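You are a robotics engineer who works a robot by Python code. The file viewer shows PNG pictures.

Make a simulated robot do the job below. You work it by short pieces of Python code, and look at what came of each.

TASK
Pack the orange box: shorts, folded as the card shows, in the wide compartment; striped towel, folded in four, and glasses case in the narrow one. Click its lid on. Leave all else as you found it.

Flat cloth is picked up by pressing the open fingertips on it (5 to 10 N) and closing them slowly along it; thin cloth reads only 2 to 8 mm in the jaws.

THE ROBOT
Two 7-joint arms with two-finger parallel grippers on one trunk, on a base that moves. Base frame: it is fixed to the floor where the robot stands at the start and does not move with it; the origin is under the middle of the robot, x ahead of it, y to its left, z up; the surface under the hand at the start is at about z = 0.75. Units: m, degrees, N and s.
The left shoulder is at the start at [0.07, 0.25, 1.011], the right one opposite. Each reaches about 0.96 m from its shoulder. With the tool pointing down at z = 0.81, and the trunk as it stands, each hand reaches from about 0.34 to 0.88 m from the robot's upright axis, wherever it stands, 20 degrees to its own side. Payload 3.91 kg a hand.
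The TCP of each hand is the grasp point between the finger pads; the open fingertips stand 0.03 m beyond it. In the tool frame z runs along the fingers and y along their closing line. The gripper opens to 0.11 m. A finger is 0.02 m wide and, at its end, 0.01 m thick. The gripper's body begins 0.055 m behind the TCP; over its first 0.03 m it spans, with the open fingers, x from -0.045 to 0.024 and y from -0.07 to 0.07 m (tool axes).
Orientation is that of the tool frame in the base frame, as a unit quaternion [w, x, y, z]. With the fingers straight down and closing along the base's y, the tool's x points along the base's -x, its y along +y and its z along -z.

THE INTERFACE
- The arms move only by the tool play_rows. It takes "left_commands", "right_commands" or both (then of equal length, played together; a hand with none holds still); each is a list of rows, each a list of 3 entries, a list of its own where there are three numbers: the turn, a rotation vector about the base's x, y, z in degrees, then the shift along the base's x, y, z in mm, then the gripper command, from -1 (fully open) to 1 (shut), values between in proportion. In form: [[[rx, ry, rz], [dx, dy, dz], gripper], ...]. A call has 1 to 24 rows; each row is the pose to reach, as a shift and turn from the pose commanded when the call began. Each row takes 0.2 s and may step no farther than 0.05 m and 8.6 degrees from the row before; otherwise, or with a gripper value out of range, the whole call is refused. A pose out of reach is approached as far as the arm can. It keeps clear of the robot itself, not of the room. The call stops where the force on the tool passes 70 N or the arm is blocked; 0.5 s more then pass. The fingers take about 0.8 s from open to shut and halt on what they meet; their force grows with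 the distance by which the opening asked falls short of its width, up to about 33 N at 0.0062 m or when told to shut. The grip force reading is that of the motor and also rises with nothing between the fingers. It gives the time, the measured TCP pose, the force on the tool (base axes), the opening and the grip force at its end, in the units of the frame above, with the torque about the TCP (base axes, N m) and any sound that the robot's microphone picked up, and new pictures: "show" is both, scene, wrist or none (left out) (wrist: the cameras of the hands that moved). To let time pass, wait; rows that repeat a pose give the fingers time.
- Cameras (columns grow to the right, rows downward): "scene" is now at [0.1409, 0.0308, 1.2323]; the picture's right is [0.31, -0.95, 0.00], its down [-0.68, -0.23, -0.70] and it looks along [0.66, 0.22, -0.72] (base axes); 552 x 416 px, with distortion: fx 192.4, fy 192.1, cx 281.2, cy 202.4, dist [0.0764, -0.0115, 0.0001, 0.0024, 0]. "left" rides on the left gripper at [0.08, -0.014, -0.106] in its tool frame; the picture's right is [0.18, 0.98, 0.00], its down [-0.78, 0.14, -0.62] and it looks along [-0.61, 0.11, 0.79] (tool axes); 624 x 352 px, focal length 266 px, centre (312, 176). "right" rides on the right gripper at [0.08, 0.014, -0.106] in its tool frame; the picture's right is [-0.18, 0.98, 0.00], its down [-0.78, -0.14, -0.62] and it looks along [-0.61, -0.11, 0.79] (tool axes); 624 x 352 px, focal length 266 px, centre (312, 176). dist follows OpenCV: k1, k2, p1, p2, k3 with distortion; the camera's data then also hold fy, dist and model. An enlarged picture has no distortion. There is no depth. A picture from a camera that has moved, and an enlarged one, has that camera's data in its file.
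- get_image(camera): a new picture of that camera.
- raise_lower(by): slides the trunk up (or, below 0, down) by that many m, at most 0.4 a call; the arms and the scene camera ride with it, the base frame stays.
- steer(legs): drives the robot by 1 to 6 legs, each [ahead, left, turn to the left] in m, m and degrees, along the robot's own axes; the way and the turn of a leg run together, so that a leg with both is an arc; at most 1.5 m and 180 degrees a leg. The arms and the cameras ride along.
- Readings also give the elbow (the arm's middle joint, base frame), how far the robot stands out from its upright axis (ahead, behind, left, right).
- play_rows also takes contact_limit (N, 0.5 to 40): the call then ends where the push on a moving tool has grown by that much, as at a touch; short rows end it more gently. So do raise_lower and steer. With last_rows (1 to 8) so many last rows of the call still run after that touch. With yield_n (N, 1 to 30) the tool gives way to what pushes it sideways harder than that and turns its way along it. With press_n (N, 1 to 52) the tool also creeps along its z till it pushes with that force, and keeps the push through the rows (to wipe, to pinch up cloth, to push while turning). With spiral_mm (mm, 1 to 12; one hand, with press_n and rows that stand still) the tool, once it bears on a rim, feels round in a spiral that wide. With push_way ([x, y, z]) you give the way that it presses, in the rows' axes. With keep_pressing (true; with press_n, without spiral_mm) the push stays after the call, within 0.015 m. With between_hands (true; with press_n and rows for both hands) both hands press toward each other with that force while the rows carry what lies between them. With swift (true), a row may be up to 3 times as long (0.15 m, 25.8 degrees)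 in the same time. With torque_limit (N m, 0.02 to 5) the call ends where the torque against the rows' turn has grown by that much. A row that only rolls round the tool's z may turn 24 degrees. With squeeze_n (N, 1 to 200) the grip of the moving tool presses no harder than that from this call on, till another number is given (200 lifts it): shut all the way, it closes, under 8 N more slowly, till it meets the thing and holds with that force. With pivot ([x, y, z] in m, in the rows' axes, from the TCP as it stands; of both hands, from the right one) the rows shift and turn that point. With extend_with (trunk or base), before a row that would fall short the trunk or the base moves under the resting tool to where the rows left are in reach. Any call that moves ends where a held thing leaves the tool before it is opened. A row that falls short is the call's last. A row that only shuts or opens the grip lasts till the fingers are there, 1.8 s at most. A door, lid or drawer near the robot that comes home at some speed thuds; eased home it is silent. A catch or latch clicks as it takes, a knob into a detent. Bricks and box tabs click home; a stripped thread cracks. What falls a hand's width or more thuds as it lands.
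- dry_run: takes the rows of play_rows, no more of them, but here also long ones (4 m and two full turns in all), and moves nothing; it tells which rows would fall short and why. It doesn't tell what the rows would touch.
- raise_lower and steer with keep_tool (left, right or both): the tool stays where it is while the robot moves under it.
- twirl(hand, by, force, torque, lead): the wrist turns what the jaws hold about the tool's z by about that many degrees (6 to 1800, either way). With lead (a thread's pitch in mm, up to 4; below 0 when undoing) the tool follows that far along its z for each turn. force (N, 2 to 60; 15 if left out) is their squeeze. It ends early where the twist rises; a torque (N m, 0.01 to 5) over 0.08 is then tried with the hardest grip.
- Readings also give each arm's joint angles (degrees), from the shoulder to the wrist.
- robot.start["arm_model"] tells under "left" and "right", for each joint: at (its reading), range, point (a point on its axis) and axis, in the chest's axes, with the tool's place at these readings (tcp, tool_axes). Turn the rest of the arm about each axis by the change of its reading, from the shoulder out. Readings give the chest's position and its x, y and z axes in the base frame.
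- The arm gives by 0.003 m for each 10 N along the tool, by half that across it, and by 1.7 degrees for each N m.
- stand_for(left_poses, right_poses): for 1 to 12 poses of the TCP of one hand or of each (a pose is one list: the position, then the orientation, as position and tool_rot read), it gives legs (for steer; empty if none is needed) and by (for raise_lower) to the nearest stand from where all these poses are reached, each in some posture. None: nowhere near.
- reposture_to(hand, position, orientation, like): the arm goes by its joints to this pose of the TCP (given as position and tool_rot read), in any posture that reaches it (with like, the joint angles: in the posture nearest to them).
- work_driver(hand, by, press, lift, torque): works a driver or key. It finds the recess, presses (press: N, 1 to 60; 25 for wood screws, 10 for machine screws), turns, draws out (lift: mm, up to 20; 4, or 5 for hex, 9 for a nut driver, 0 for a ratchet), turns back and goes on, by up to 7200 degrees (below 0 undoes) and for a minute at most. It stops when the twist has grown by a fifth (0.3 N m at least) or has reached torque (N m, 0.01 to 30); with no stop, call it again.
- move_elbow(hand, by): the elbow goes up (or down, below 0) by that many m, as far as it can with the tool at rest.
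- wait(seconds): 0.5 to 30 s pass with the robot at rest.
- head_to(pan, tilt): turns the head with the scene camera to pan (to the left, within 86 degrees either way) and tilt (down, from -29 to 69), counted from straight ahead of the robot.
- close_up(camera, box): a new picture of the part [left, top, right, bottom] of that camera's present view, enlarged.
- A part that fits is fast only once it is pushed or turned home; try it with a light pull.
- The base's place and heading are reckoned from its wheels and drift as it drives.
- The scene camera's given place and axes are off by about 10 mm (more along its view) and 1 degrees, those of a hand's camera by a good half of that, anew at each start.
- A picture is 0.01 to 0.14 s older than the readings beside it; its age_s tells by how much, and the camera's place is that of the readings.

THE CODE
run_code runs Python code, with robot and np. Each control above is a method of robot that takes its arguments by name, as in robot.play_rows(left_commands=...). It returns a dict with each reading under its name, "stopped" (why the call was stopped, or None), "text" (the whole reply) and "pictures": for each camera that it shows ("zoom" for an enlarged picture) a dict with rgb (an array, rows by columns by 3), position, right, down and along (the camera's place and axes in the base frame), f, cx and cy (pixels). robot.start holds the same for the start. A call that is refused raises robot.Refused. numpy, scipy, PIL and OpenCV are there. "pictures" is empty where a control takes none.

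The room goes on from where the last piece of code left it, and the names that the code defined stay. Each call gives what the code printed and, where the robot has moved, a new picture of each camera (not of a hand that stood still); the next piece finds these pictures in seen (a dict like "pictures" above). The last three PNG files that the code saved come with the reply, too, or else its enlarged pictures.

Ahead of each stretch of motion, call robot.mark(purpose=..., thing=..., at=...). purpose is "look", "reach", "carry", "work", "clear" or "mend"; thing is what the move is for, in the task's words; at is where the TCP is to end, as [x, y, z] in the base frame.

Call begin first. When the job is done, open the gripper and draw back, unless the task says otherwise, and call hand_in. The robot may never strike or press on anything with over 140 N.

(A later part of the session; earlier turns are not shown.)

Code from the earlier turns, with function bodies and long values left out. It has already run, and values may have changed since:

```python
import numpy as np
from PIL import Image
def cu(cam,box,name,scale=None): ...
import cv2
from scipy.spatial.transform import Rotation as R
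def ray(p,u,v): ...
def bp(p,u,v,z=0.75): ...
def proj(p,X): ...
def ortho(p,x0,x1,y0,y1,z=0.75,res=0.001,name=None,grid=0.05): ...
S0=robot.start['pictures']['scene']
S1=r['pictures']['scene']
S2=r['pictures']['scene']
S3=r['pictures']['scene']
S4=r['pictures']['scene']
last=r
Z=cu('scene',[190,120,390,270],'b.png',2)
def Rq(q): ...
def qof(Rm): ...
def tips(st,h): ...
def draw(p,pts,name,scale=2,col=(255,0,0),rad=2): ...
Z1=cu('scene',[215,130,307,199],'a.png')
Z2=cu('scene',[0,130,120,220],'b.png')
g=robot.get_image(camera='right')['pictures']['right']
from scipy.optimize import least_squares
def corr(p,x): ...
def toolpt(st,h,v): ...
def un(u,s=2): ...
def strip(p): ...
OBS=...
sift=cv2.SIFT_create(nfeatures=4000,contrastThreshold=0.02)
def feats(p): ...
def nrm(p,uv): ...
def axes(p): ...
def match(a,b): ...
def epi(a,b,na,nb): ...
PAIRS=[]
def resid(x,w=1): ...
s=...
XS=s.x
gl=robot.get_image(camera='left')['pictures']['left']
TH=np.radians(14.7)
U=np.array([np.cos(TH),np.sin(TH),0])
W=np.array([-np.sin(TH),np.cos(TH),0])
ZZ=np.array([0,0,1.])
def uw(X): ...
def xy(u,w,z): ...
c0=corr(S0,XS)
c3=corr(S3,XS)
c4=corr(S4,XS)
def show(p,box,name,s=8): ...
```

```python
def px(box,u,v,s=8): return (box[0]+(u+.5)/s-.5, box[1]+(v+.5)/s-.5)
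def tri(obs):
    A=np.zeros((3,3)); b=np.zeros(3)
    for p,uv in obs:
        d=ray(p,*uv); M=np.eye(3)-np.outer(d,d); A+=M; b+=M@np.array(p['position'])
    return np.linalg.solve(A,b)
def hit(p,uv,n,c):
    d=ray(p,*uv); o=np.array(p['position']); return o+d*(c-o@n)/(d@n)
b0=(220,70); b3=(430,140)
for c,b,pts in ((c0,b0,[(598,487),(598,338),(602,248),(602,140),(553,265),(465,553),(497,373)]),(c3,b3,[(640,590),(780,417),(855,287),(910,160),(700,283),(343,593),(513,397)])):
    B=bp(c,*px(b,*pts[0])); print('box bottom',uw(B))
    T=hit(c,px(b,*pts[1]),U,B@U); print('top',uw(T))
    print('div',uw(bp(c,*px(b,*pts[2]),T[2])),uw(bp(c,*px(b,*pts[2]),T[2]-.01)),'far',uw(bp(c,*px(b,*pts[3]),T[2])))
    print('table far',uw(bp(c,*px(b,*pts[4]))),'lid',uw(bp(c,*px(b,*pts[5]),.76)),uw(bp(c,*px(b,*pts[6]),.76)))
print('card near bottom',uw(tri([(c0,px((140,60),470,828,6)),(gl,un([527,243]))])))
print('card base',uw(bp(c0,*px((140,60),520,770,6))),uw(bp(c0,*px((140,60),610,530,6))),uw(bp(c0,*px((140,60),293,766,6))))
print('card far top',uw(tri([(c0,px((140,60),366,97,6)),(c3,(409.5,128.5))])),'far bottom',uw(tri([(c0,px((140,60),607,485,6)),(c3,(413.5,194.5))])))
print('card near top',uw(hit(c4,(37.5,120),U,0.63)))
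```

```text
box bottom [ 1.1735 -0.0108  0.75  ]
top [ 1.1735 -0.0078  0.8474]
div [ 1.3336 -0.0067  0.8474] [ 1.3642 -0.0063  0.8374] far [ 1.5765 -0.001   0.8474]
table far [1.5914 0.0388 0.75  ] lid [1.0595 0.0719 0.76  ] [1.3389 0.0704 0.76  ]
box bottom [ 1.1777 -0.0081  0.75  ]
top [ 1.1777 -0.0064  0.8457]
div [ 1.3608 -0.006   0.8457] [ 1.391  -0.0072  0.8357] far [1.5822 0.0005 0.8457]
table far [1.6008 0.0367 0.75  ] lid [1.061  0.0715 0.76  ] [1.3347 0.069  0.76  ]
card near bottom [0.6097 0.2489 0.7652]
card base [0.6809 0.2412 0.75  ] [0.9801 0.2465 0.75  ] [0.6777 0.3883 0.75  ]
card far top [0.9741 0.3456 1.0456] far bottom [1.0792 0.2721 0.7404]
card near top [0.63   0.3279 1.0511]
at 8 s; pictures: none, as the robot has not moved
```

```python
from scipy.interpolate import PchipInterpolator, CubicSpline
from scipy.spatial.transform import RotationSpline, Slerp
def ori(head,tilt=0,tdir=0):
    """tool x at heading head (deg, table axes), z down; then fingers leaned by tilt toward table heading tdir"""
    a=TH+np.radians(head); x=np.array([np.cos(a),np.sin(a),0]); z=-ZZ; y=np.cross(z,x)
    M=R.from_matrix(np.array([x,y,z]).T)
    b=TH+np.radians(tdir); d=np.array([np.cos(b),np.sin(b),0])
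    return R.from_rotvec(np.cross(z,d)*np.radians(tilt))*M
def gc(gap): return float(np.clip(1-2*gap/0.11,-1,1))
GAP={'left':0.11,'right':0.11}
def pose(h): return np.array(last[h+'_position']),Rq(last[h+'_tool_rot'])
def plan(ways,v=0.04,w=7.0,n=None,ease=True):
    """ways: {hand:[(p,rot,gap),...]} same count; p,rot,gap may be None (keep)"""
    K={}
    for h,wp in ways.items():
        p,r=pose(h); g=GAP[h]; L=[(p,r,g)]
        for a,b,c in wp:
            p=p if a is None else np.array(a,float); r=r if b is None else b; g=g if c is None else c
            L.append((p,r,g))
        K[h]=L
    m=len(next(iter(K.values())))
    seg=np.array([max([0.3]+[max(np.linalg.norm(L[i+1][0]-L[i][0])/v,np.degrees((L[i+1][1]*L[i][1].inv()).magnitude())/w) for L in K.values()]) for i in range(m-1)])
    t=np.r_[0,np.cumsum(seg)]; T=t[-1]
    N=n or max(1,int(np.ceil(T+(1.5 if ease and T>2 else 0))))
    while True:
        k=np.ones(N)
        if ease and N>=4: k[0]=.5; k[-1]=.35; k[-2]=.75
        s=np.cumsum(k)/k.sum()*T; s[-1]=T; s=np.minimum(s,T)
        out={}; ok=True
        for h,L in K.items():
            P=PchipInterpolator(t,np.array([x[0] for x in L]))(s)
            Rr=Slerp(t,R.concatenate([x[1] for x in L]))(s)
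            G=np.interp(s,t,[x[2] for x in L])
            PP=np.vstack([L[0][0],P]); RR=R.concatenate([L[0][1],Rr])
            if np.linalg.norm(np.diff(PP,axis=0),axis=1).max()>0.049 or np.degrees((RR[1:]*RR[:-1].inv()).magnitude()).max()>8.4: ok=False
            out[h]=[(P[i],Rr[i],G[i]) for i in range(N)]
        if ok: return out
        N+=1
def rows_of(h,seq,ref=None):
    p0,r0=ref or pose(h)
    return [[np.degrees((r*r0.inv()).as_rotvec()).round(3).tolist(),((p-p0)*1000).round(2).tolist(),round(gc(g),4)] for p,r,g in seq]
def rep(r=None,hs=('left','right')):
    r=r or last
    print('t',r['time_s'],'stopped',r['stopped'],'base',r['robot x, y, heading'],'chest z',r['chest position'][2])
    for h in hs:
        M=Rq(r[h+'_tool_rot']).as_matrix()
        print(' ',h,'uwz',uw(r[h+'_position']),'xhead %.1f'%((np.degrees(np.arctan2(M[1,0],M[0,0])-TH))%360),'z',uw(M[:,2]).round(2),'F',uw(r[h+'_ft_force']).round(1),'gap',r[h+'_finger_gap'],'gf',r[h+'_finger_force'],'q',r[h+'_joint angles'],'elb',uw(r[h+'_elbow']).round(2))
    for ln in r['text'].split('\n'):
        if not any(ln.startswith(k) for k in ('time_s','left_','right_','trunk tr','robot x','stands out','chest ','head pan','at ')): print('  >',ln)
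def play(seqs,hold=0,quiet=False,**kw):
    global last
    seqs={h:s+[s[-1]]*hold for h,s in seqs.items()}
    N=len(next(iter(seqs.values()))); nch=int(np.ceil(N/24)); sz=int(np.ceil(N/nch)); ref={h:pose(h) for h in seqs}
    for i in range(0,N,sz):
        a={h+'_commands':rows_of(h,s[i:i+sz],ref[h]) for h,s in seqs.items()}
        last=robot.play_rows(**a,**kw)
        for h,s in seqs.items():
            e=s[i:i+sz][-1]; GAP[h]=e[2]; ref[h]=(e[0],e[1])
        if last['stopped']: break
    if not quiet: rep(hs=tuple(seqs))
    return last
def go(ways,v=0.04,w=7.0,n=None,ease=True,**kw): return play(plan(ways,v,w,n,ease),**kw)
def dry(ways):
    a={}
    for h,wp in ways.items(): a[h+'_commands']=rows_of(h,[(np.array(p),r,g or 0.05) for p,r,g in wp])
    r=robot.dry_run(**a); print(r['text']); return r
for P in ([0.409,0.108],[0.470,-0.138],[0.794,-0.064],[0.732,0.176],[0.572,0.137],[0.630,-0.106]): print(uw(P+[0.75]))
rep()
O180=ori(180); O90=ori(90)
dry({'left':[(xy(0.47,0.1,0.95),O180,.05),(xy(0.465,-0.13,0.85),O180,.05),(xy(0.465,-0.13,0.78),O180,.05),(xy(0.465,-0.13,0.92),O180,.05),(xy(0.44,-0.04,0.92),ori(135),.05),(xy(0.46,-0.005,0.92),O90,.05),(xy(0.57,-0.005,0.79),ori(90,35,180),.05)],
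     'right':[(xy(0.68,-0.12,0.9),O180,.05),(xy(0.715,-0.13,0.85),O180,.05),(xy(0.715,-0.13,0.78),O180,.05),(xy(0.715,-0.13,0.92),O180,.05),(xy(0.617,-0.217,0.92),ori(135),.05),(xy(0.46,-0.255,0.92),O90,.05),(xy(0.57,-0.255,0.79),ori(90,35,180),.05)]})
```

```text
[0.423  0.0007 0.75  ]
[ 0.4196 -0.2527  0.75  ]
[ 0.7518 -0.2634  0.75  ]
[ 0.7527 -0.0155  0.75  ]
[ 0.588  -0.0126  0.75  ]
[ 0.5825 -0.2624  0.75  ]
t 7.7 stopped None base [-0.0011, 0.0003, -0.2] chest z 1.0104
  left uwz [0.5308 0.3228 0.9929] xhead 165.2 z [-0.01 -0.   -1.  ] F [-0.1  0.   0. ] gap 0.1099 gf 0.1 q [-4.0, 113.0, 17.1, 115.7, 116.4, -91.0, 30.1] elb [0.25 0.57 1.17]
  right uwz [ 0.5345 -0.0869  0.9399] xhead 165.1 z [-0.   -0.01 -1.  ] F [-0.2 -0.3  0. ] gap 0.1099 gf 0.0 q [97.9, 10.9, -81.7, 91.2, -82.0, 99.8, -98.3] elb [ 0.37 -0.41  1.07]
left hand would fall short: row 2, 3, 4, 5, 6, 7 (row 2: joint 1, 2 at its end (1 is at the shoulder); short by 0.115 m and 0.0 degrees; another posture of the arm reaches the last pose; with extend_with the robot looks for a place from which the rows are in reach)
at 8 s; pictures: scene
```

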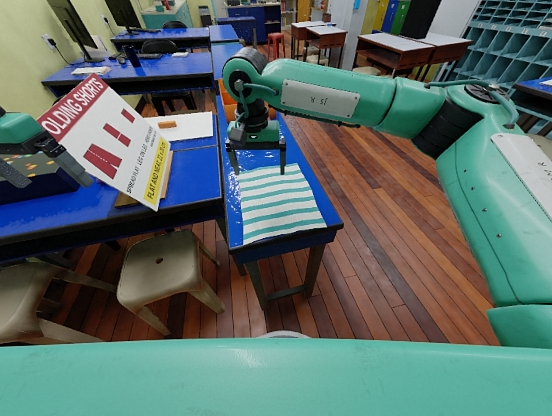

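```python
AM=robot.start['arm_model']
def chest(st=None):
    st=st or last; return np.array(st['chest position']),np.array(st['chest axes']).T
def fk(h,q,ch=None,pts=False):
    m=AM[h]; Rm=np.eye(3); t=np.zeros(3); J=[]
    for i in range(7):
        a=np.array(m['axis'][i]); a=a/np.linalg.norm(a); p=np.array(m['point'][i])
        J.append(Rm@p+t)
        Ri=R.from_rotvec(a*np.radians(q[i]-m['at'][i])).as_matrix()
        t=Rm@(p-Ri@p)+t; Rm=Rm@Ri
    P=Rm@np.array(m['tcp'])+t; M=Rm@np.array(m['tool_axes']).T
    c,C=ch or chest()
    if pts: return np.array([c+C@j for j in J]+[c+C@P])
    return c+C@P,R.from_matrix(C@M)
def ik(h,p,r,q0,ch=None,wq=0.002):
    lo,hi=np.array(AM[h]['range']).T; q0=np.clip(np.array(q0,float),lo+1,hi-1)
    def f(q):
        P,M=fk(h,q,ch); return np.r_[(P-p)*100,(M*r.inv()).as_rotvec()*30,(q-q0)*wq]
    s=least_squares(f,q0,bounds=(lo,hi),max_nfev=60); P,M=fk(h,s.x,ch)
    return s.x,np.linalg.norm(P-p),np.degrees((M*r.inv()).magnitude())
for h in ('left','right'):
    P,M=fk(h,last[h+'_joint angles']); print(P,last[h+'_position'],qof(M))
for q0 in ([90,20,70,90,80,-90,30],[60,40,50,90,80,-90,30],[60,40,50,90,-80,90,-150],[40,20,30,90,-80,90,-150],[100,50,100,90,100,-90,30]):
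    q,e,a=ik('left',xy(0.465,-0.13,0.85),O180,q0); print(q.round(0),e.round(4),round(a,1),fk('left',q,pts=True)[3])
```

```text
[0.428  0.4449 0.9948] [0.4315, 0.4469, 0.9929] [np.float64(-0.0028494986051376663), np.float64(0.0007970567539103123), np.float64(0.9999942324398109), np.float64(-0.0016673767852543196)]
[0.5357 0.0505 0.9423] [0.5391, 0.0516, 0.9399] [np.float64(0.00038608631229812145), np.float64(0.0014883961161590274), np.float64(0.9999963187914217), np.float64(-0.002235624737319738)]
[  70.   14.  -64.  108.   77. -115.  101.] 0.0 0.0 [0.4432 0.3277 0.8878]
[  70.   14.  -64.  108.   77. -115.  101.] 0.0 0.0 [0.4432 0.3277 0.8878]
[  70.   14.  -64.  108. -103.  115.  -79.] 0.0 0.0 [0.4432 0.3277 0.8877]
[  70.   14.  -64.  108. -103.  115.  -79.] 0.0 0.0 [0.4432 0.3277 0.8877]
[121. -23. 147.  77.  56.  86. 165.] 0.2451 26.4 [0.3969 0.1036 1.1902]
at 8 s; pictures: none, as the robot has not moved
```

```python
rng=np.random.default_rng(0)
def sols(h,p,r,n=60,ch=None,show=True):
    lo,hi=np.array(AM[h]['range']).T; out=[]
    for i in range(n):
        q,e,a=ik(h,p,r,rng.uniform(lo,hi),ch,wq=0.0005)
        if e<0.002 and a<1:
            mg=np.minimum(q-lo,hi-q).min()
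            if all(abs(q-o[0]).max()>12 for o in out): out.append((q,mg))
    out.sort(key=lambda o:-o[1])
    if show:
        for q,mg in out[:8]: print(q.round(0),'margin %.0f'%mg,'elbow',fk(h,q,ch,pts=True)[3].round(2))
    return out
print('pinch'); s=sols('left',xy(0.465,-0.13,0.78),O180)
print('lay'); s=sols('left',xy(0.57,-0.005,0.79),ori(90,35,180))
print('R pinch'); s=sols('right',xy(0.715,-0.13,0.78),O180)
print('R lay'); s=sols('right',xy(0.57,-0.255,0.79),ori(90,35,180))
```

```text
pinch
[ 101.   16. -109.  107.  -84.   72.  -77.] margin 37 elbow [0.45 0.34 1.08]
[  97.   18. -104.  107.   93.  -77.  103.] margin 37 elbow [0.45 0.35 1.05]
[ 112.   12. -120.  107.  105.  -61.  101.] margin 27 elbow [0.44 0.32 1.15]
[ 114.   11. -122.  107.  -73.   58.  -80.] margin 25 elbow [0.44 0.31 1.16]
[ 80.  19. -85. 107. -99.  94. -77.] margin 21 elbow [0.45 0.36 0.95]
[ 77.  19. -82. 107.  80. -97. 102.] margin 18 elbow [0.45 0.36 0.93]
[ 126.    0. -137.  107.  125.  -42.   90.] margin 10 elbow [0.4  0.24 1.24]
[  68.   17.  -72.  107. -107.  106.  -80.] margin 9 elbow [0.43 0.35 0.87]
lay
[ 106.   26. -126.   84.  -39.   82.  145.] margin 21 elbow [0.43 0.41 1.1 ]
[  90.   32. -100.   84.  123.  -94.  -24.] margin 21 elbow [0.42 0.44 1.01]
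[  91.   32. -102.   84.  -56.   94.  155.] margin 17 elbow [0.42 0.44 1.01]
[ 76.  32. -79.  84. -69. 106. 162.] margin 9 elbow [0.41 0.44 0.93]
[  67.   29.  -63.   84.  102. -115.  -16.] margin 0 elbow [0.4  0.43 0.88]
R pinch
[  85.   -3.  -88.   46.  -95.   89. -146.] margin 20 elbow [ 0.47 -0.21  0.98]
[ 84.  -3. -85.  46.  82. -90.  34.] margin 20 elbow [ 0.47 -0.21  0.97]
[  91.   -3. -101.   46.   98.  -83.   34.] margin 20 elbow [ 0.47 -0.21  1.01]
[  92.   -3. -104.   46.  -78.   81. -146.] margin 20 elbow [ 0.47 -0.21  1.02]
[  97.   -5. -116.   46.  114.  -76.   32.] margin 18 elbow [ 0.47 -0.2   1.05]
[  98.   -6. -118.   46.  -64.   75. -148.] margin 17 elbow [ 0.46 -0.19  1.05]
[  74.   -6.  -59.   46.   56. -101.   30.] margin 14 elbow [ 0.45 -0.19  0.91]
[  72.   -8.  -53.   46. -131.  103. -152.] margin 12 elbow [ 0.45 -0.18  0.9 ]
R lay
[  99.   11. -119.   63.  129. -101.  120.] margin 14 elbow [ 0.46 -0.31  1.06]
[  92.   14. -104.   63.  -63.  108.  -56.] margin 7 elbow [ 0.46 -0.33  1.02]
[ 110.    2. -146.   63.  -28.   91.  -73.] margin 1 elbow [ 0.45 -0.25  1.13]
[  84.   15.  -90.   63.  106. -115.  127.] margin 0 elbow [ 0.46 -0.34  0.97]
[ 84.  15. -90.  63. -74. 115. -53.] margin 0 elbow [ 0.46 -0.34  0.97]
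at 8 s; pictures: none, as the robot has not moved
```

```python
q0=np.array(last['left_joint angles'])
q1,e,a=ik('left',xy(0.465,-0.02,0.95),O180,[100,18,-108,107,93,-75,103]); print(q1.round(0),e)
for s in np.linspace(0,1,11):
    q=q0+(q1-q0)*s; J=fk('left',q,pts=True); P,M=fk('left',q)
    print('%.1f'%s,'tcp',uw(P).round(3),'wrist',uw(J[5]).round(3),'elb',uw(J[3]).round(2),'z',uw(M.as_matrix()[:,2]).round(2))
```

```text
[114.  35. -96. 118. 111. -88.  96.] 2.5219966365303195e-06
0.0 tcp [0.527 0.322 0.995] wrist [0.528 0.322 1.185] elb [0.25 0.57 1.17] z [-0.01 -0.   -1.  ]
0.1 tcp [0.521 0.341 0.973] wrist [0.523 0.367 1.161] elb [0.23 0.6  1.12] z [-0.01 -0.14 -0.99]
0.2 tcp [0.52  0.336 0.946] wrist [0.525 0.387 1.129] elb [0.23 0.61 1.06] z [-0.02 -0.27 -0.96]
0.3 tcp [0.524 0.307 0.924] wrist [0.534 0.38  1.099] elb [0.25 0.61 1.01] z [-0.05 -0.38 -0.92]
0.4 tcp [0.529 0.26  0.911] wrist [0.548 0.348 1.078] elb [0.29 0.59 0.97] z [-0.1  -0.46 -0.88]
0.5 tcp [0.531 0.202 0.909] wrist [0.56  0.296 1.072] elb [0.33 0.56 0.95] z [-0.15 -0.49 -0.86]
0.6 tcp [0.525 0.14  0.916] wrist [0.564 0.23  1.079] elb [0.38 0.53 0.95] z [-0.2  -0.48 -0.86]
0.7 tcp [0.512 0.081 0.928] wrist [0.555 0.159 1.096] elb [0.43 0.49 0.98] z [-0.22 -0.41 -0.88]
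0.8 tcp [0.493 0.033 0.938] wrist [0.532 0.09  1.115] elb [0.47 0.44 1.02] z [-0.2  -0.3  -0.93]
0.9 tcp [ 0.476 -0.002  0.946] wrist [0.5   0.029 1.131] elb [0.49 0.4  1.08] z [-0.13 -0.16 -0.98]
1.0 tcp [ 0.465 -0.02   0.95 ] wrist [ 0.465 -0.02   1.14 ] elb [0.49 0.35 1.15] z [ 0.  0. -1.]
at 8 s; pictures: none, as the robot has not moved
```

```python
c1=corr(S1,XS); c2=corr(S2,XS)
for c,p in ((c2,(597,385)),(c2,(640,500)),(c2,(585,375)),(c1,(757,512)),(c1,(735,505)),(c1,(680,495)),(c3,(228,625)),(c3,(232,720)),(c3,(310,580))):
    print(uw(bp(c,*un(p),0)))
for p in ((530,622),(615,595),(490,548),(335,670),(445,625),(250,590)): print('legs',uw(bp(c4,*un(p),0)))
print('base front',bp(c4,*un((565,662)),0.3),bp(c4,*un((565,662)),0.2))
im=ortho(c4,-0.6,2.4,-2,1.0,z=0,res=0.004,grid=0.25).astype(float)
im2=ortho(c1,-0.6,2.4,-2,1.0,z=0,res=0.004,grid=0.25).astype(float)
Image.fromarray(np.hstack([im,im2]).astype('u1')).save('a.png')
```

```text
[-0.3636 -1.4332  0.    ]
[-0.3635 -0.7901  0.    ]
[-0.3233 -1.518   0.    ]
[-0.3761 -1.5387  0.    ]
[-0.2916 -1.5573  0.    ]
[-0.06   -1.5565  0.    ]
[-0.3014  1.2267  0.    ]
[-0.3089  0.9263  0.    ]
[-0.0836  1.2247  0.    ]
legs [ 0.4358 -0.0003  0.    ]
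legs [ 0.4409 -0.2566  0.    ]
legs [0.674  0.0851 0.    ]
legs [0.4669 0.5135 0.    ]
legs [0.4919 0.2331 0.    ]
legs [0.7466 0.7838 0.    ]
base front [0.2817 0.0054 0.3   ] [0.2978 0.0074 0.2   ]
at 8 s; pictures: a.png
```

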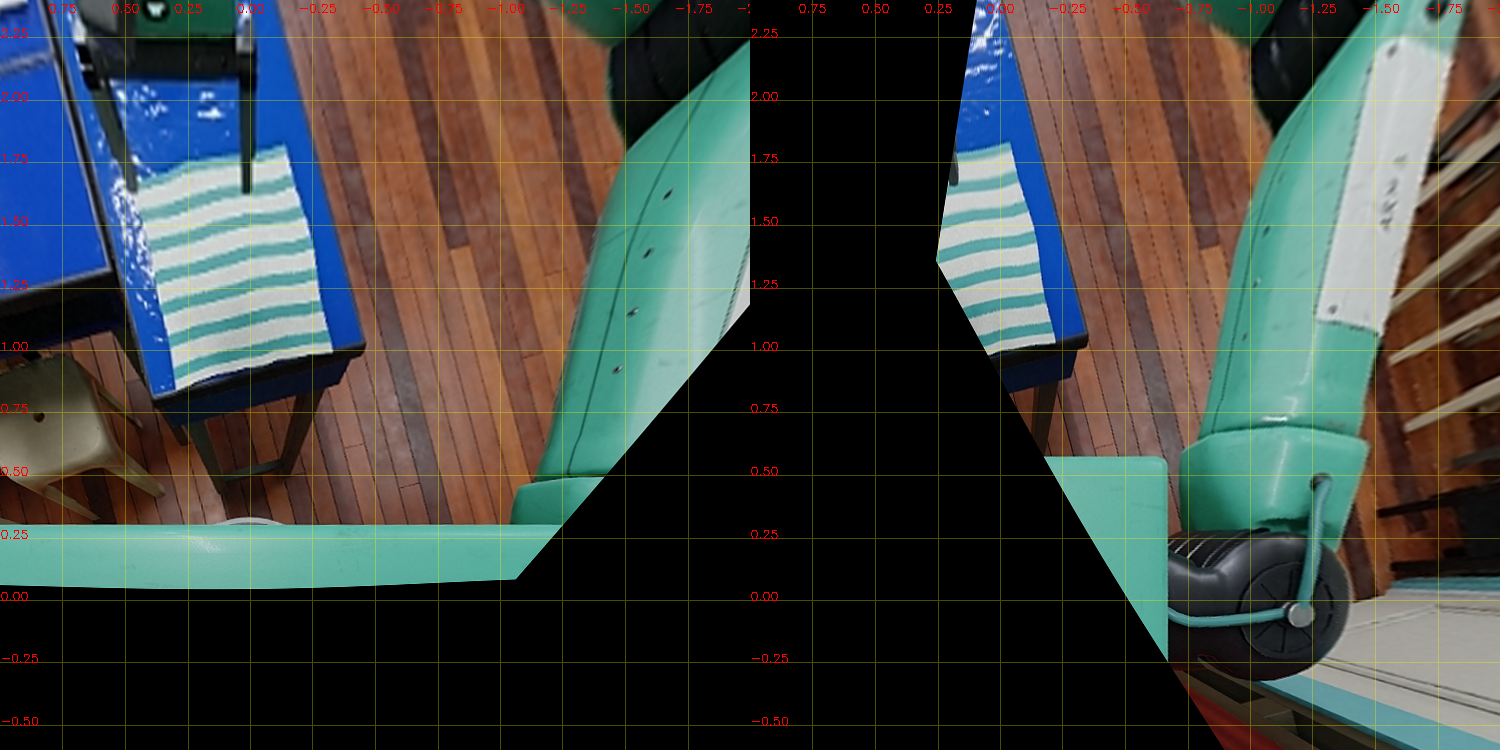

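```python
def base(st=None):
    st=st or last; x,y,h=st['robot x, y, heading']; p=uw([x,y,0]); return p[0],p[1],h-np.degrees(TH)
def legs_to(targets):
    u,w,h=base(); out=[]
    for tu,tw,th in targets:
        a=np.radians(h); d=np.array([[np.cos(a),np.sin(a)],[-np.sin(a),np.cos(a)]])@np.array([tu-u,tw-w])
        th=h if th is None else th; t=np.radians(th-h)
        if abs(t)>1e-4: d=np.linalg.solve(np.array([[np.sin(t),-(1-np.cos(t))],[1-np.cos(t),np.sin(t)]])/t,d)
        out.append([round(float(d[0]),4),round(float(d[1]),4),round(float(th-h),2)]); u,w,h=tu,tw,th
    return out
robot.mark(purpose='reach',thing='striped towel',at=xy(0.6,-0.11,1.14).tolist())
last=robot.raise_lower(by=0.2); rep()
lg=legs_to([(0.07,-0.52,None),(0.65,-0.65,90)]); print(lg)
last=robot.steer(legs=lg); rep(); print(base())
S5=last['pictures']['scene']
Image.fromarray(S5['rgb']).resize((1104,832),Image.LANCZOS).save('a.png')
```

```text
t 10.8 stopped None base [-0.0011, 0.0003, -0.2] chest z 1.2088
  left uwz [0.531  0.3235 1.1924] xhead 165.2 z [-0.01 -0.   -1.  ] F [0.2 0.3 0.1] gap 0.1099 gf 0.2 q [-3.6, 113.0, 17.0, 115.7, 116.5, -91.2, 30.1] elb [0.25 0.57 1.37]
  right uwz [ 0.5352 -0.0863  1.1388] xhead 165.1 z [-0.01 -0.   -1.  ] F [ 0.1  0.1 -0.2] gap 0.1099 gf 0.0 q [98.0, 10.9, -81.7, 91.2, -81.9, 99.9, -98.3] elb [ 0.37 -0.41  1.27]
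[[0.2025, -0.4848, 0.0], [0.4395, -0.5272, 104.9]]
t 18.3 stopped None base [0.7954, -0.4493, 100.6] chest z 1.209
  left uwz [ 0.2373 -0.179   1.1933] xhead 265.8 z [ 0.   -0.01 -1.  ] F [ 0.2 -0.3  0. ] gap 0.1099 gf 0.1 q [-3.5, 113.0, 17.0, 115.7, 116.5, -91.3, 30.1] elb [ 0.05 -0.5   1.37]
  right uwz [ 0.6392 -0.1001  1.1403] xhead 265.7 z [ 0.01 -0.   -1.  ] F [ 0.1 -0.  -0.2] gap 0.1099 gf 0.0 q [98.0, 10.9, -81.7, 91.3, -81.9, 99.9, -98.2] elb [ 0.99 -0.2   1.27]
  > cut short: leg 2
(np.float64(0.6553513260559792), np.float64(-0.6364324704449558), np.float64(85.89999999999999))
at 18 s; pictures: scene, right, left, a.png
```

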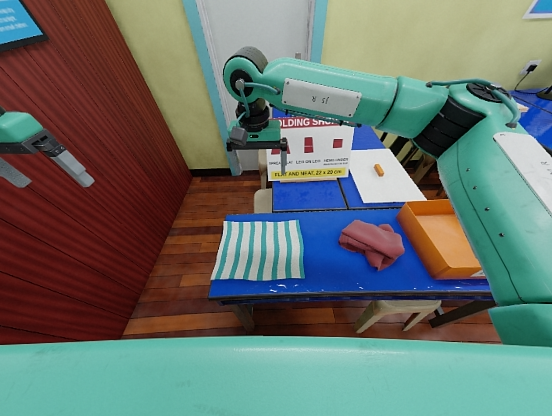

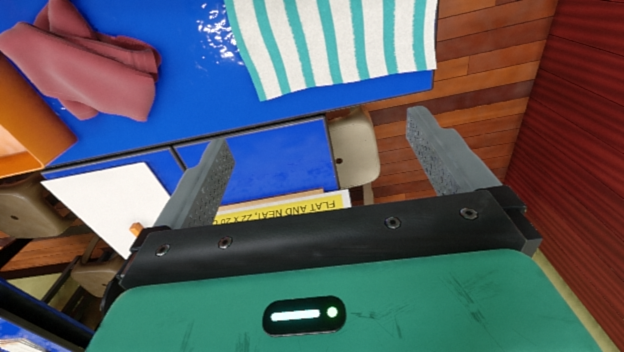

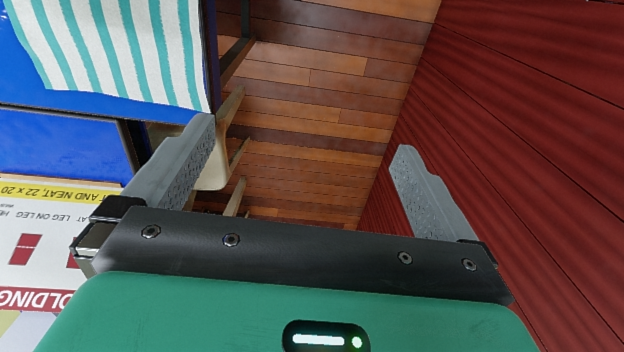

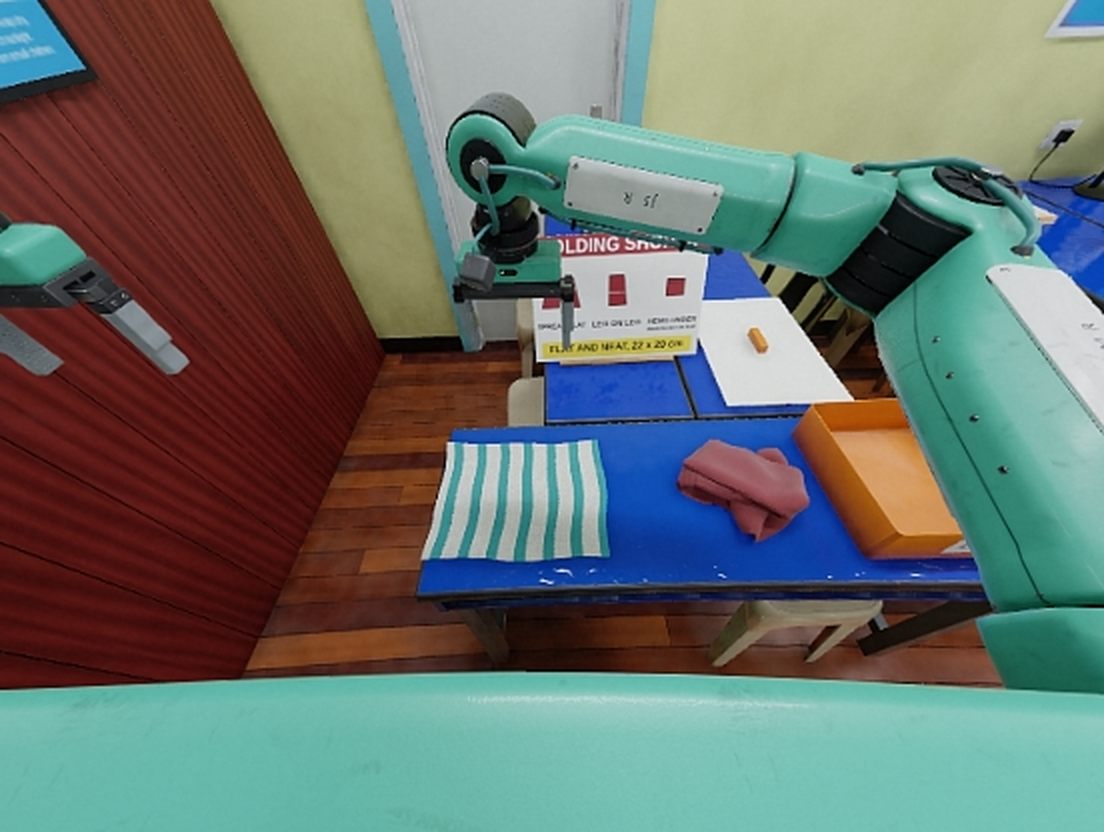

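```python
print(last['text'])
def top(p,u0,u1,w0,w1,z=0.75,res=0.001,name=None,grid=0.05,marks=()):
    us=np.arange(u0,u1,res); ws=np.arange(w1,w0,-res)
    Wg,Ug=np.meshgrid(ws,us,indexing='ij')
    P=Ug.reshape(-1,1)*U+Wg.reshape(-1,1)*W+z*ZZ
    c=(P-np.array(p['position']))@axes(p).T
    x=c[:,0]/c[:,2]; y=c[:,1]/c[:,2]; bad=(c[:,2]<=0.01)
    if p.get('dist') is not None:
        k1,k2,p1,p2,k3=p['dist']; r2=x*x+y*y; bad|=r2>4
        f=1+k1*r2+k2*r2*r2+k3*r2**3
        x,y=x*f+2*p1*x*y+p2*(r2+2*x*x), y*f+p1*(r2+2*y*y)+2*p2*x*y
    u=p['f']*x+p['cx']; v=p.get('fy',p['f'])*y+p['cy']; u[bad]=-10
    im=cv2.remap(np.ascontiguousarray(p['rgb']),u.reshape(Ug.shape).astype('f4'),v.reshape(Ug.shape).astype('f4'),cv2.INTER_CUBIC)
    if grid:
        ov=im.copy(); gu=np.arange(np.ceil(u0/grid-1e-6)*grid,u1,grid); gw=np.arange(np.ceil(w0/grid-1e-6)*grid,w1,grid)
        for a in gw: r=int(round((w1-a)/res)); cv2.line(ov,(0,r),(im.shape[1],r),(255,255,0),1)
        for a in gu: c_=int(round((a-u0)/res)); cv2.line(ov,(c_,0),(c_,im.shape[0]),(255,255,0),1)
        im=cv2.addWeighted(im,0.75,ov,0.25,0)
        for a in gw: cv2.putText(im,'%.2f'%a,(0,int(round((w1-a)/res))),0,0.4,(255,255,0),1)
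        for a in gu: cv2.putText(im,'%.2f'%a,(int(round((a-u0)/res))-14,12),0,0.4,(255,255,0),1)
    for m in marks: cv2.circle(im,(int(round((m[0]-u0)/res)),int(round((w1-m[1])/res))),3,(0,255,0),-1)
    if name: Image.fromarray(im).save(name)
    return im
def zoomto(u0,u1,w0,w1,z=0.75,name=None,scale=2,cam='scene',z2=None):
    p=robot.get_image(camera=cam)['pictures'][cam]; x=XS if cam=='scene' else XH[cam]; p=corr(p,x)
    q=proj(p,[xy(a,b,c) for a in (u0,u1) for b in (w0,w1) for c in (z,z2 or z)]); H,Wd=p['rgb'].shape[:2]
    box=[int(max(0,q[:,0].min())),int(max(0,q[:,1].min())),int(min(Wd,q[:,0].max()+1)),int(min(H,q[:,1].max()+1))]
    zz=robot.close_up(camera=cam,box=box)['pictures']['zoom']
    if name: Image.fromarray(zz['rgb']).resize((int(zz['rgb'].shape[1]*scale),int(zz['rgb'].shape[0]*scale)),Image.LANCZOS).save(name)
    return corr(zz,x)
XH={'left':np.zeros(6),'right':np.zeros(6)}
top(corr(S5,XS),0.3,1.7,-0.45,0.6,res=0.0012,name='a.png',grid=0.1)
Zs=zoomto(0.88,1.2,-0.28,0.02,name='b.png')
Zt=zoomto(0.38,0.82,-0.34,0.07); top(Zt,0.38,0.82,-0.34,0.07,res=0.0005,name='c.png')
```

```text
time_s: 18.3
left_position: [0.275, -0.1129, 1.1933]
left_tool_rot: [0.0, 0.769, -0.639, 0.004]
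left_ft_force: [0.3, -0.2, 0.0]
left_ft_torque: [0.03, 0.02, 0.02]
left_finger_gap: 0.1099
left_finger_force: 0.1
left_joint angles: [-3.5, 113.0, 17.0, 115.7, 116.5, -91.3, 30.1]
left_elbow: [0.17, -0.4691, 1.3691]
right_position: [0.6437, 0.0654, 1.1403]
right_tool_rot: [-0.003, 0.768, -0.64, 0.003]
right_ft_force: [0.1, 0.0, -0.2]
right_ft_torque: [0.01, 0.01, 0.0]
right_finger_gap: 0.1099
right_finger_force: 0.0
right_joint angles: [98.0, 10.9, -81.7, 91.3, -81.9, 99.9, -98.2]
right_elbow: [1.0099, 0.0569, 1.2678]
trunk travel left (down, up): [-0.644, 0.296]
robot x, y, heading: [0.7954, -0.4493, 100.6]
stands out: [0.58, 0.29, 0.7, 0.37]
chest position: [0.7909, -0.4512, 1.209]
chest axes: [[-0.1832, 0.9831, -0.0026], [-0.9831, -0.1832, -0.002], [-0.0025, 0.0022, 1.0]]
head pan, tilt: [0.0, 48.1]
cut short: leg 2
at 18 s; pictures: a.png, b.png, c.png
```

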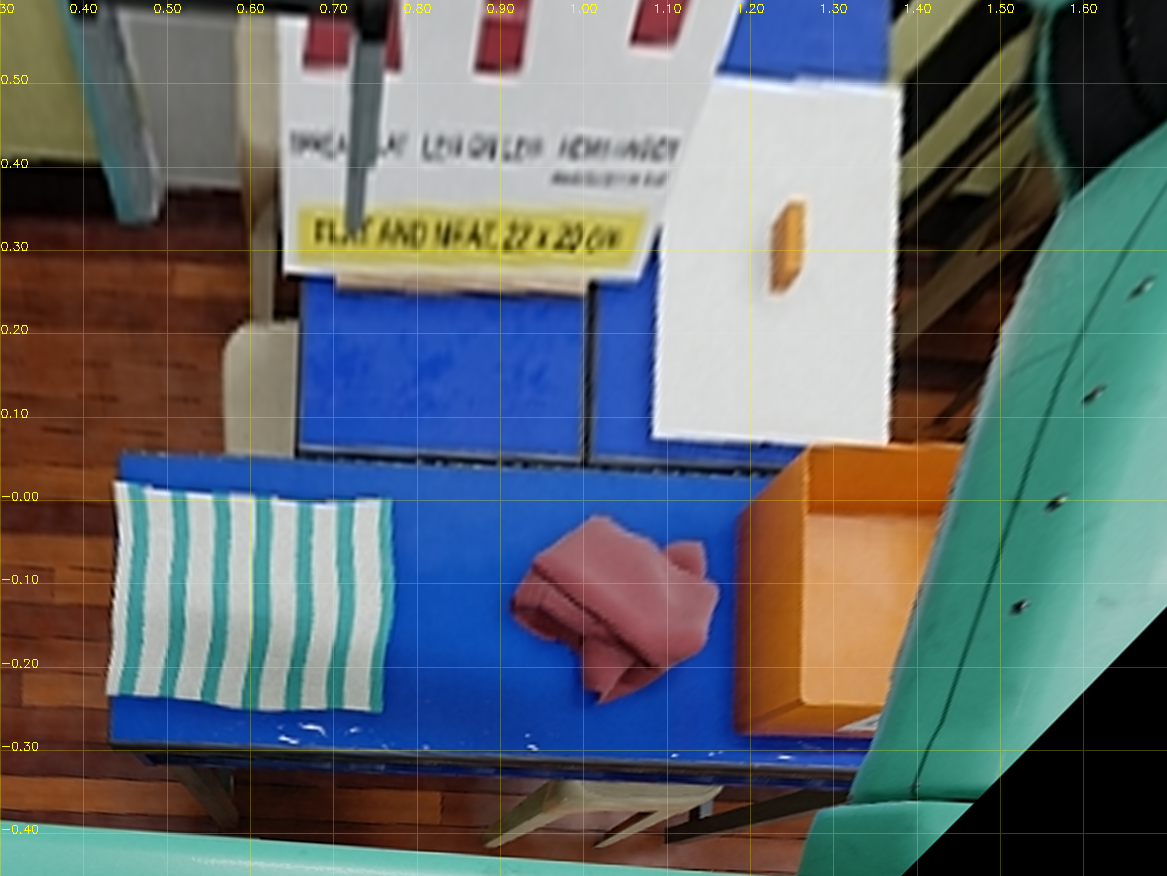

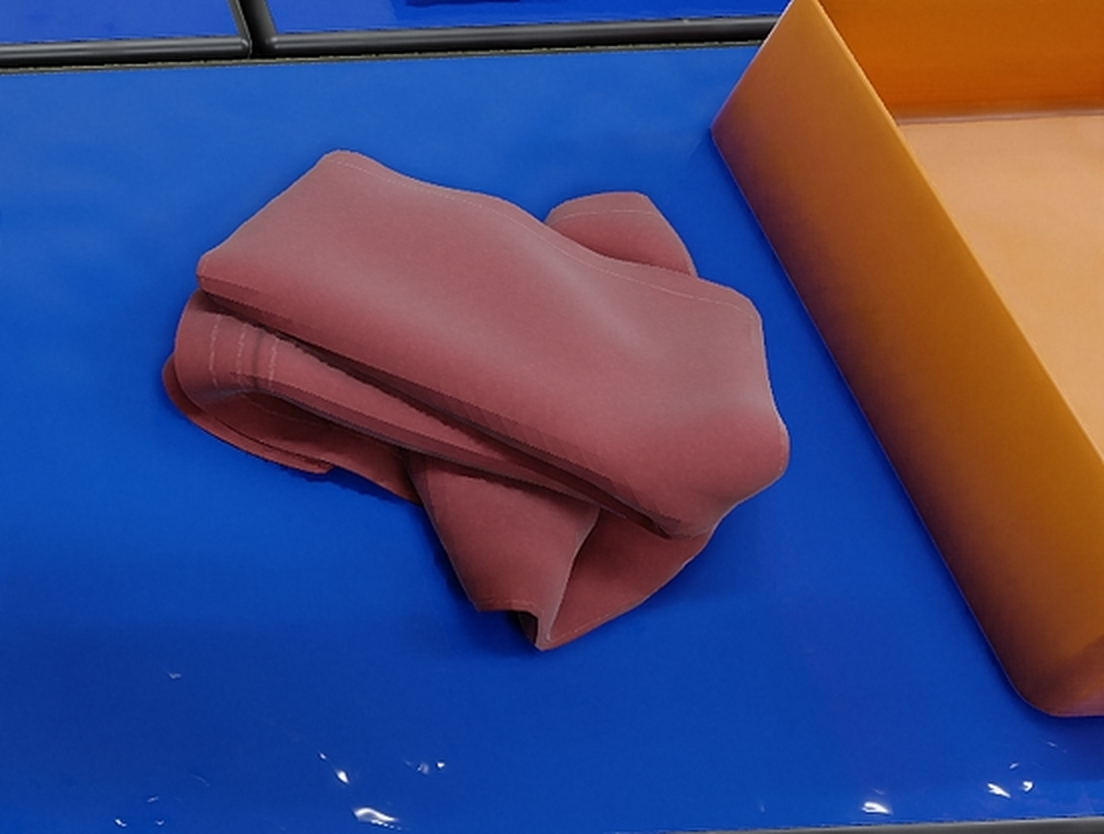

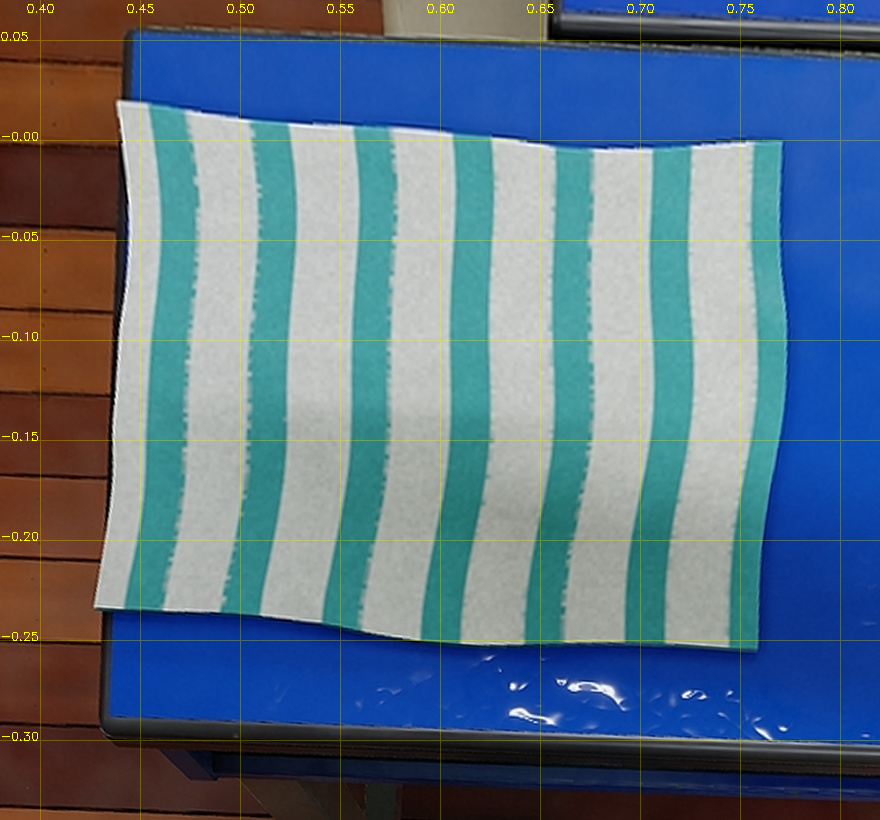

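```python
PL=xy(0.477,-0.110,0.75); PR=xy(0.724,-0.128,0.75)
def setTH(d):
    global TH,U,W
    TH=np.radians(d); U=np.array([np.cos(TH),np.sin(TH),0]); W=np.array([-np.sin(TH),np.cos(TH),0])
setTH(13.0)
print(uw(PL),uw(PR),base())
top(corr(S5,XS),0.3,1.7,-0.45,0.6,res=0.0012,name='a.png',grid=0.1,marks=[uw(PL),uw(PR)])
a=np.degrees(np.arctan2(*(uw(PR)-uw(PL))[[1,0]])); print('line angle',a)
ql=[80,25,-90,100,93,-75,20]; qr=last['right_joint angles']
for nm,pl,pr,o in (('hover',PL+[0,0,.13],PR+[0,0,.13],ori(180+a)),('pinch',PL+[0,0,.03],PR+[0,0,.03],ori(180+a)),('mid',xy(0.45,-0.02,0.92),xy(0.625,-0.195,0.92),ori(135)),('turned',xy(0.45,0.02,0.90),xy(0.45,-0.225,0.90),ori(90)),('laid',xy(0.59,0.02,0.79),xy(0.59,-0.225,0.79),ori(90,45,180))):
    ql,e,an=ik('left',pl,o,ql); qr,e2,an2=ik('right',pr,o,qr)
    print(nm,ql.round(0),round(e,4),uw(fk('left',ql,pts=True)[3]).round(2),qr.round(0),round(e2,4),uw(fk('right',qr,pts=True)[3]).round(2))
    if nm=='hover': qhov=ql.copy()
q0=np.array(last['left_joint angles'])
for s in np.linspace(0,1,6):
    q=q0+(qhov-q0)*s; J=fk('left',q,pts=True); print('tcp',uw(J[7]).round(3),'wrist',uw(J[5]).round(3),'elb',uw(J[3]).round(2))
```

```text
[ 0.4801 -0.0958  0.75  ] [ 0.7275 -0.1065  0.75  ] (np.float64(0.6739434408134776), np.float64(-0.6167105387331164), np.float64(87.6))
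line angle -2.4680329767474922
hover [  82.   47. -102.  111.   78.  -76.  -24.] 0.0 [ 0.16 -0.25  1.17] [  71.   24.  -88.  102. -108.   88.  -11.] 0.0 [ 1.08 -0.21  1.09]
pinch [  73.   44. -105.  104.   71.  -67.  -25.] 0.0 [ 0.17 -0.24  1.12] [  64.   22.  -93.   95. -115.   80.  -14.] 0.0 [ 1.07 -0.23  1.04]
mid [ 86.  46. -99.  99.  85. -79. -79.] 0.0 [ 0.16 -0.24  1.19] [  67.   10.  -83.  108. -111.   99.   48.] 0.0 [ 0.99 -0.2   1.06]
turned [  85.   42. -100.   90.   86.  -77. -129.] 0.0 [ 0.18 -0.22  1.18] [  60.  -15.  -82.   85. -120.  102.   93.] 0.0 [ 0.81 -0.22  1.02]
laid [  77.    1. -117.   57.   73. -100. -115.] 0.0 [ 0.45 -0.15  1.11] [  36.   23.  -75.  108. -124.   52.   69.] 0.0 [ 1.07 -0.34  0.91]
tcp [ 0.244 -0.175  1.196] wrist [ 0.244 -0.175  1.386] elb [ 0.06 -0.5   1.37]
tcp [ 0.2   -0.176  1.109] wrist [ 0.173 -0.178  1.297] elb [ 0.03 -0.52  1.28]
tcp [ 0.232 -0.158  1.014] wrist [ 0.183 -0.156  1.198] elb [ 0.03 -0.49  1.19]
tcp [ 0.318 -0.13   0.943] wrist [ 0.263 -0.119  1.124] elb [ 0.05 -0.42  1.13]
tcp [ 0.417 -0.11   0.901] wrist [ 0.378 -0.095  1.087] elb [ 0.09 -0.33  1.12]
tcp [ 0.48  -0.096  0.88 ] wrist [ 0.48  -0.096  1.07 ] elb [ 0.16 -0.25  1.17]
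at 18 s; pictures: a.png
```

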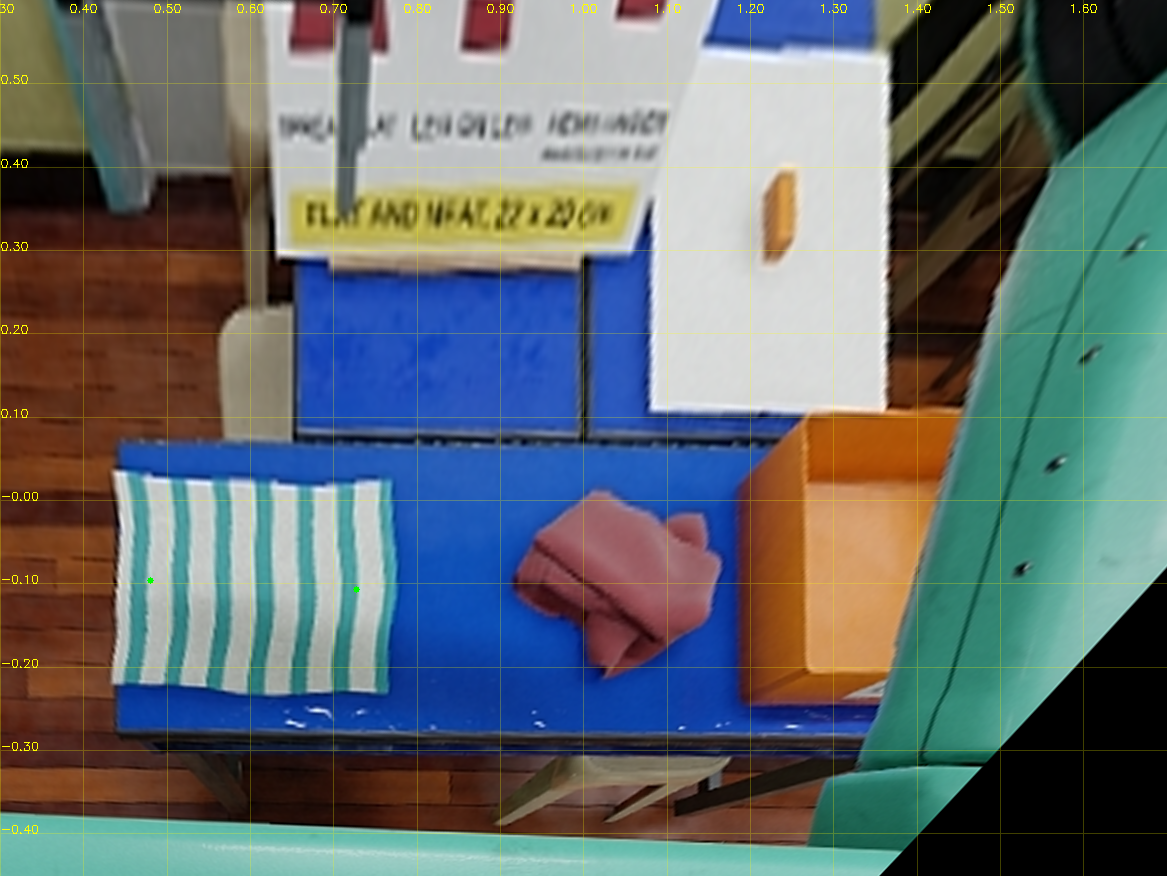

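```python
OP=ori(180+a)
robot.mark(purpose='reach',thing='striped towel',at=(PR+[0,0,.03]).tolist())
go({'right':[(PR+[0,0,.13],OP,0.05)]})
robot.mark(purpose='reach',thing='striped towel',at=(PL+[0,0,.03]).tolist())
last=robot.reposture_to(hand='left',position=(PL+[0,0,.13]).tolist(),orientation=[float(x) for x in qof(OP)],like=qhov.round(1).tolist()); rep()
```

```text
t 22.2 stopped None base [0.7953, -0.4494, 100.5] chest z 1.2088
  right uwz [ 0.7293 -0.1066  0.8806] xhead 177.6 z [-0.  0. -1.] F [-0.2  0.  -0.1] gap 0.0511 gf 0.1 q [77.2, 24.2, -95.3, 103.3, -104.0, 82.4, -9.5] elb [ 1.09 -0.21  1.13]
  > right joints allow a turn about the tool's z of: [200.0, -160.0]
t 26.7 stopped None base [0.7953, -0.4494, 100.5] chest z 1.2089
  left uwz [ 0.4805 -0.0958  0.8799] xhead 177.7 z [ 0. -0. -1.] F [-0.  -0.2  0.1] gap 0.1099 gf 0.1 q [80.0, 48.0, -99.0, 111.9, 77.4, -77.4, -23.9] elb [ 0.15 -0.25  1.16]
  right uwz [ 0.7296 -0.1066  0.8805] xhead 177.6 z [-0.  0. -1.] F [ 0.3  0.1 -0.2] gap 0.0511 gf 0.1 q [77.2, 24.2, -95.3, 103.4, -104.0, 82.5, -9.3] elb [ 1.09 -0.2   1.12]
at 27 s; pictures: scene, right, left
```

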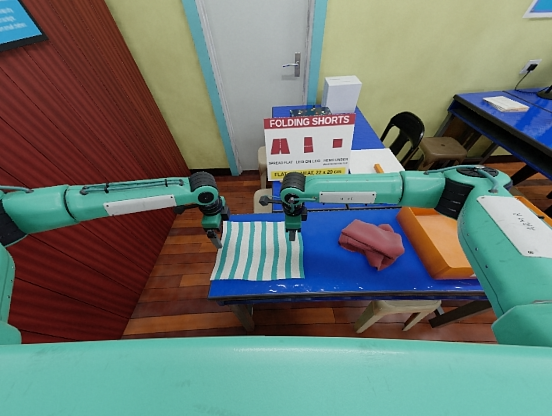

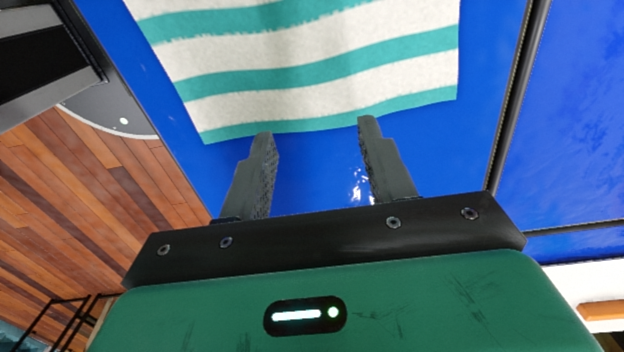

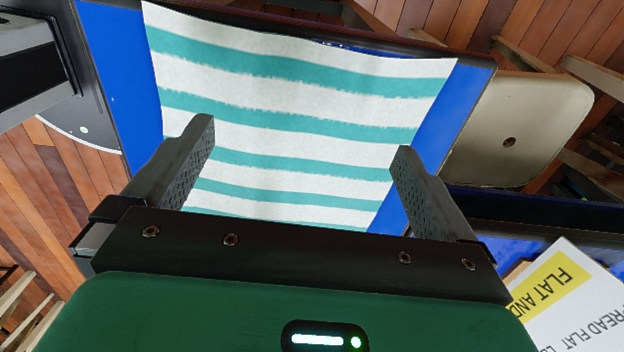

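```python
gl2=seen['left']; gr2=seen['right']; st2=last
A=top(gl2,0.38,0.82,-0.32,0.1,res=0.0007,marks=[uw(PL),uw(PR)]); B=top(gr2,0.38,0.82,-0.32,0.1,res=0.0007,marks=[uw(PL),uw(PR)])
Image.fromarray(np.hstack([A,B])).save('a.png')
Zc=cu('scene',[255,105,365,185],'b.png',2)
Z6=cu('scene',[195,195,315,290],'c.png'); draw(corr(Z6,XS),np.vstack([tips(last,'left'),tips(last,'right')]),'c.png')
```

```text
at 27 s; pictures: a.png, b.png, c.png
```

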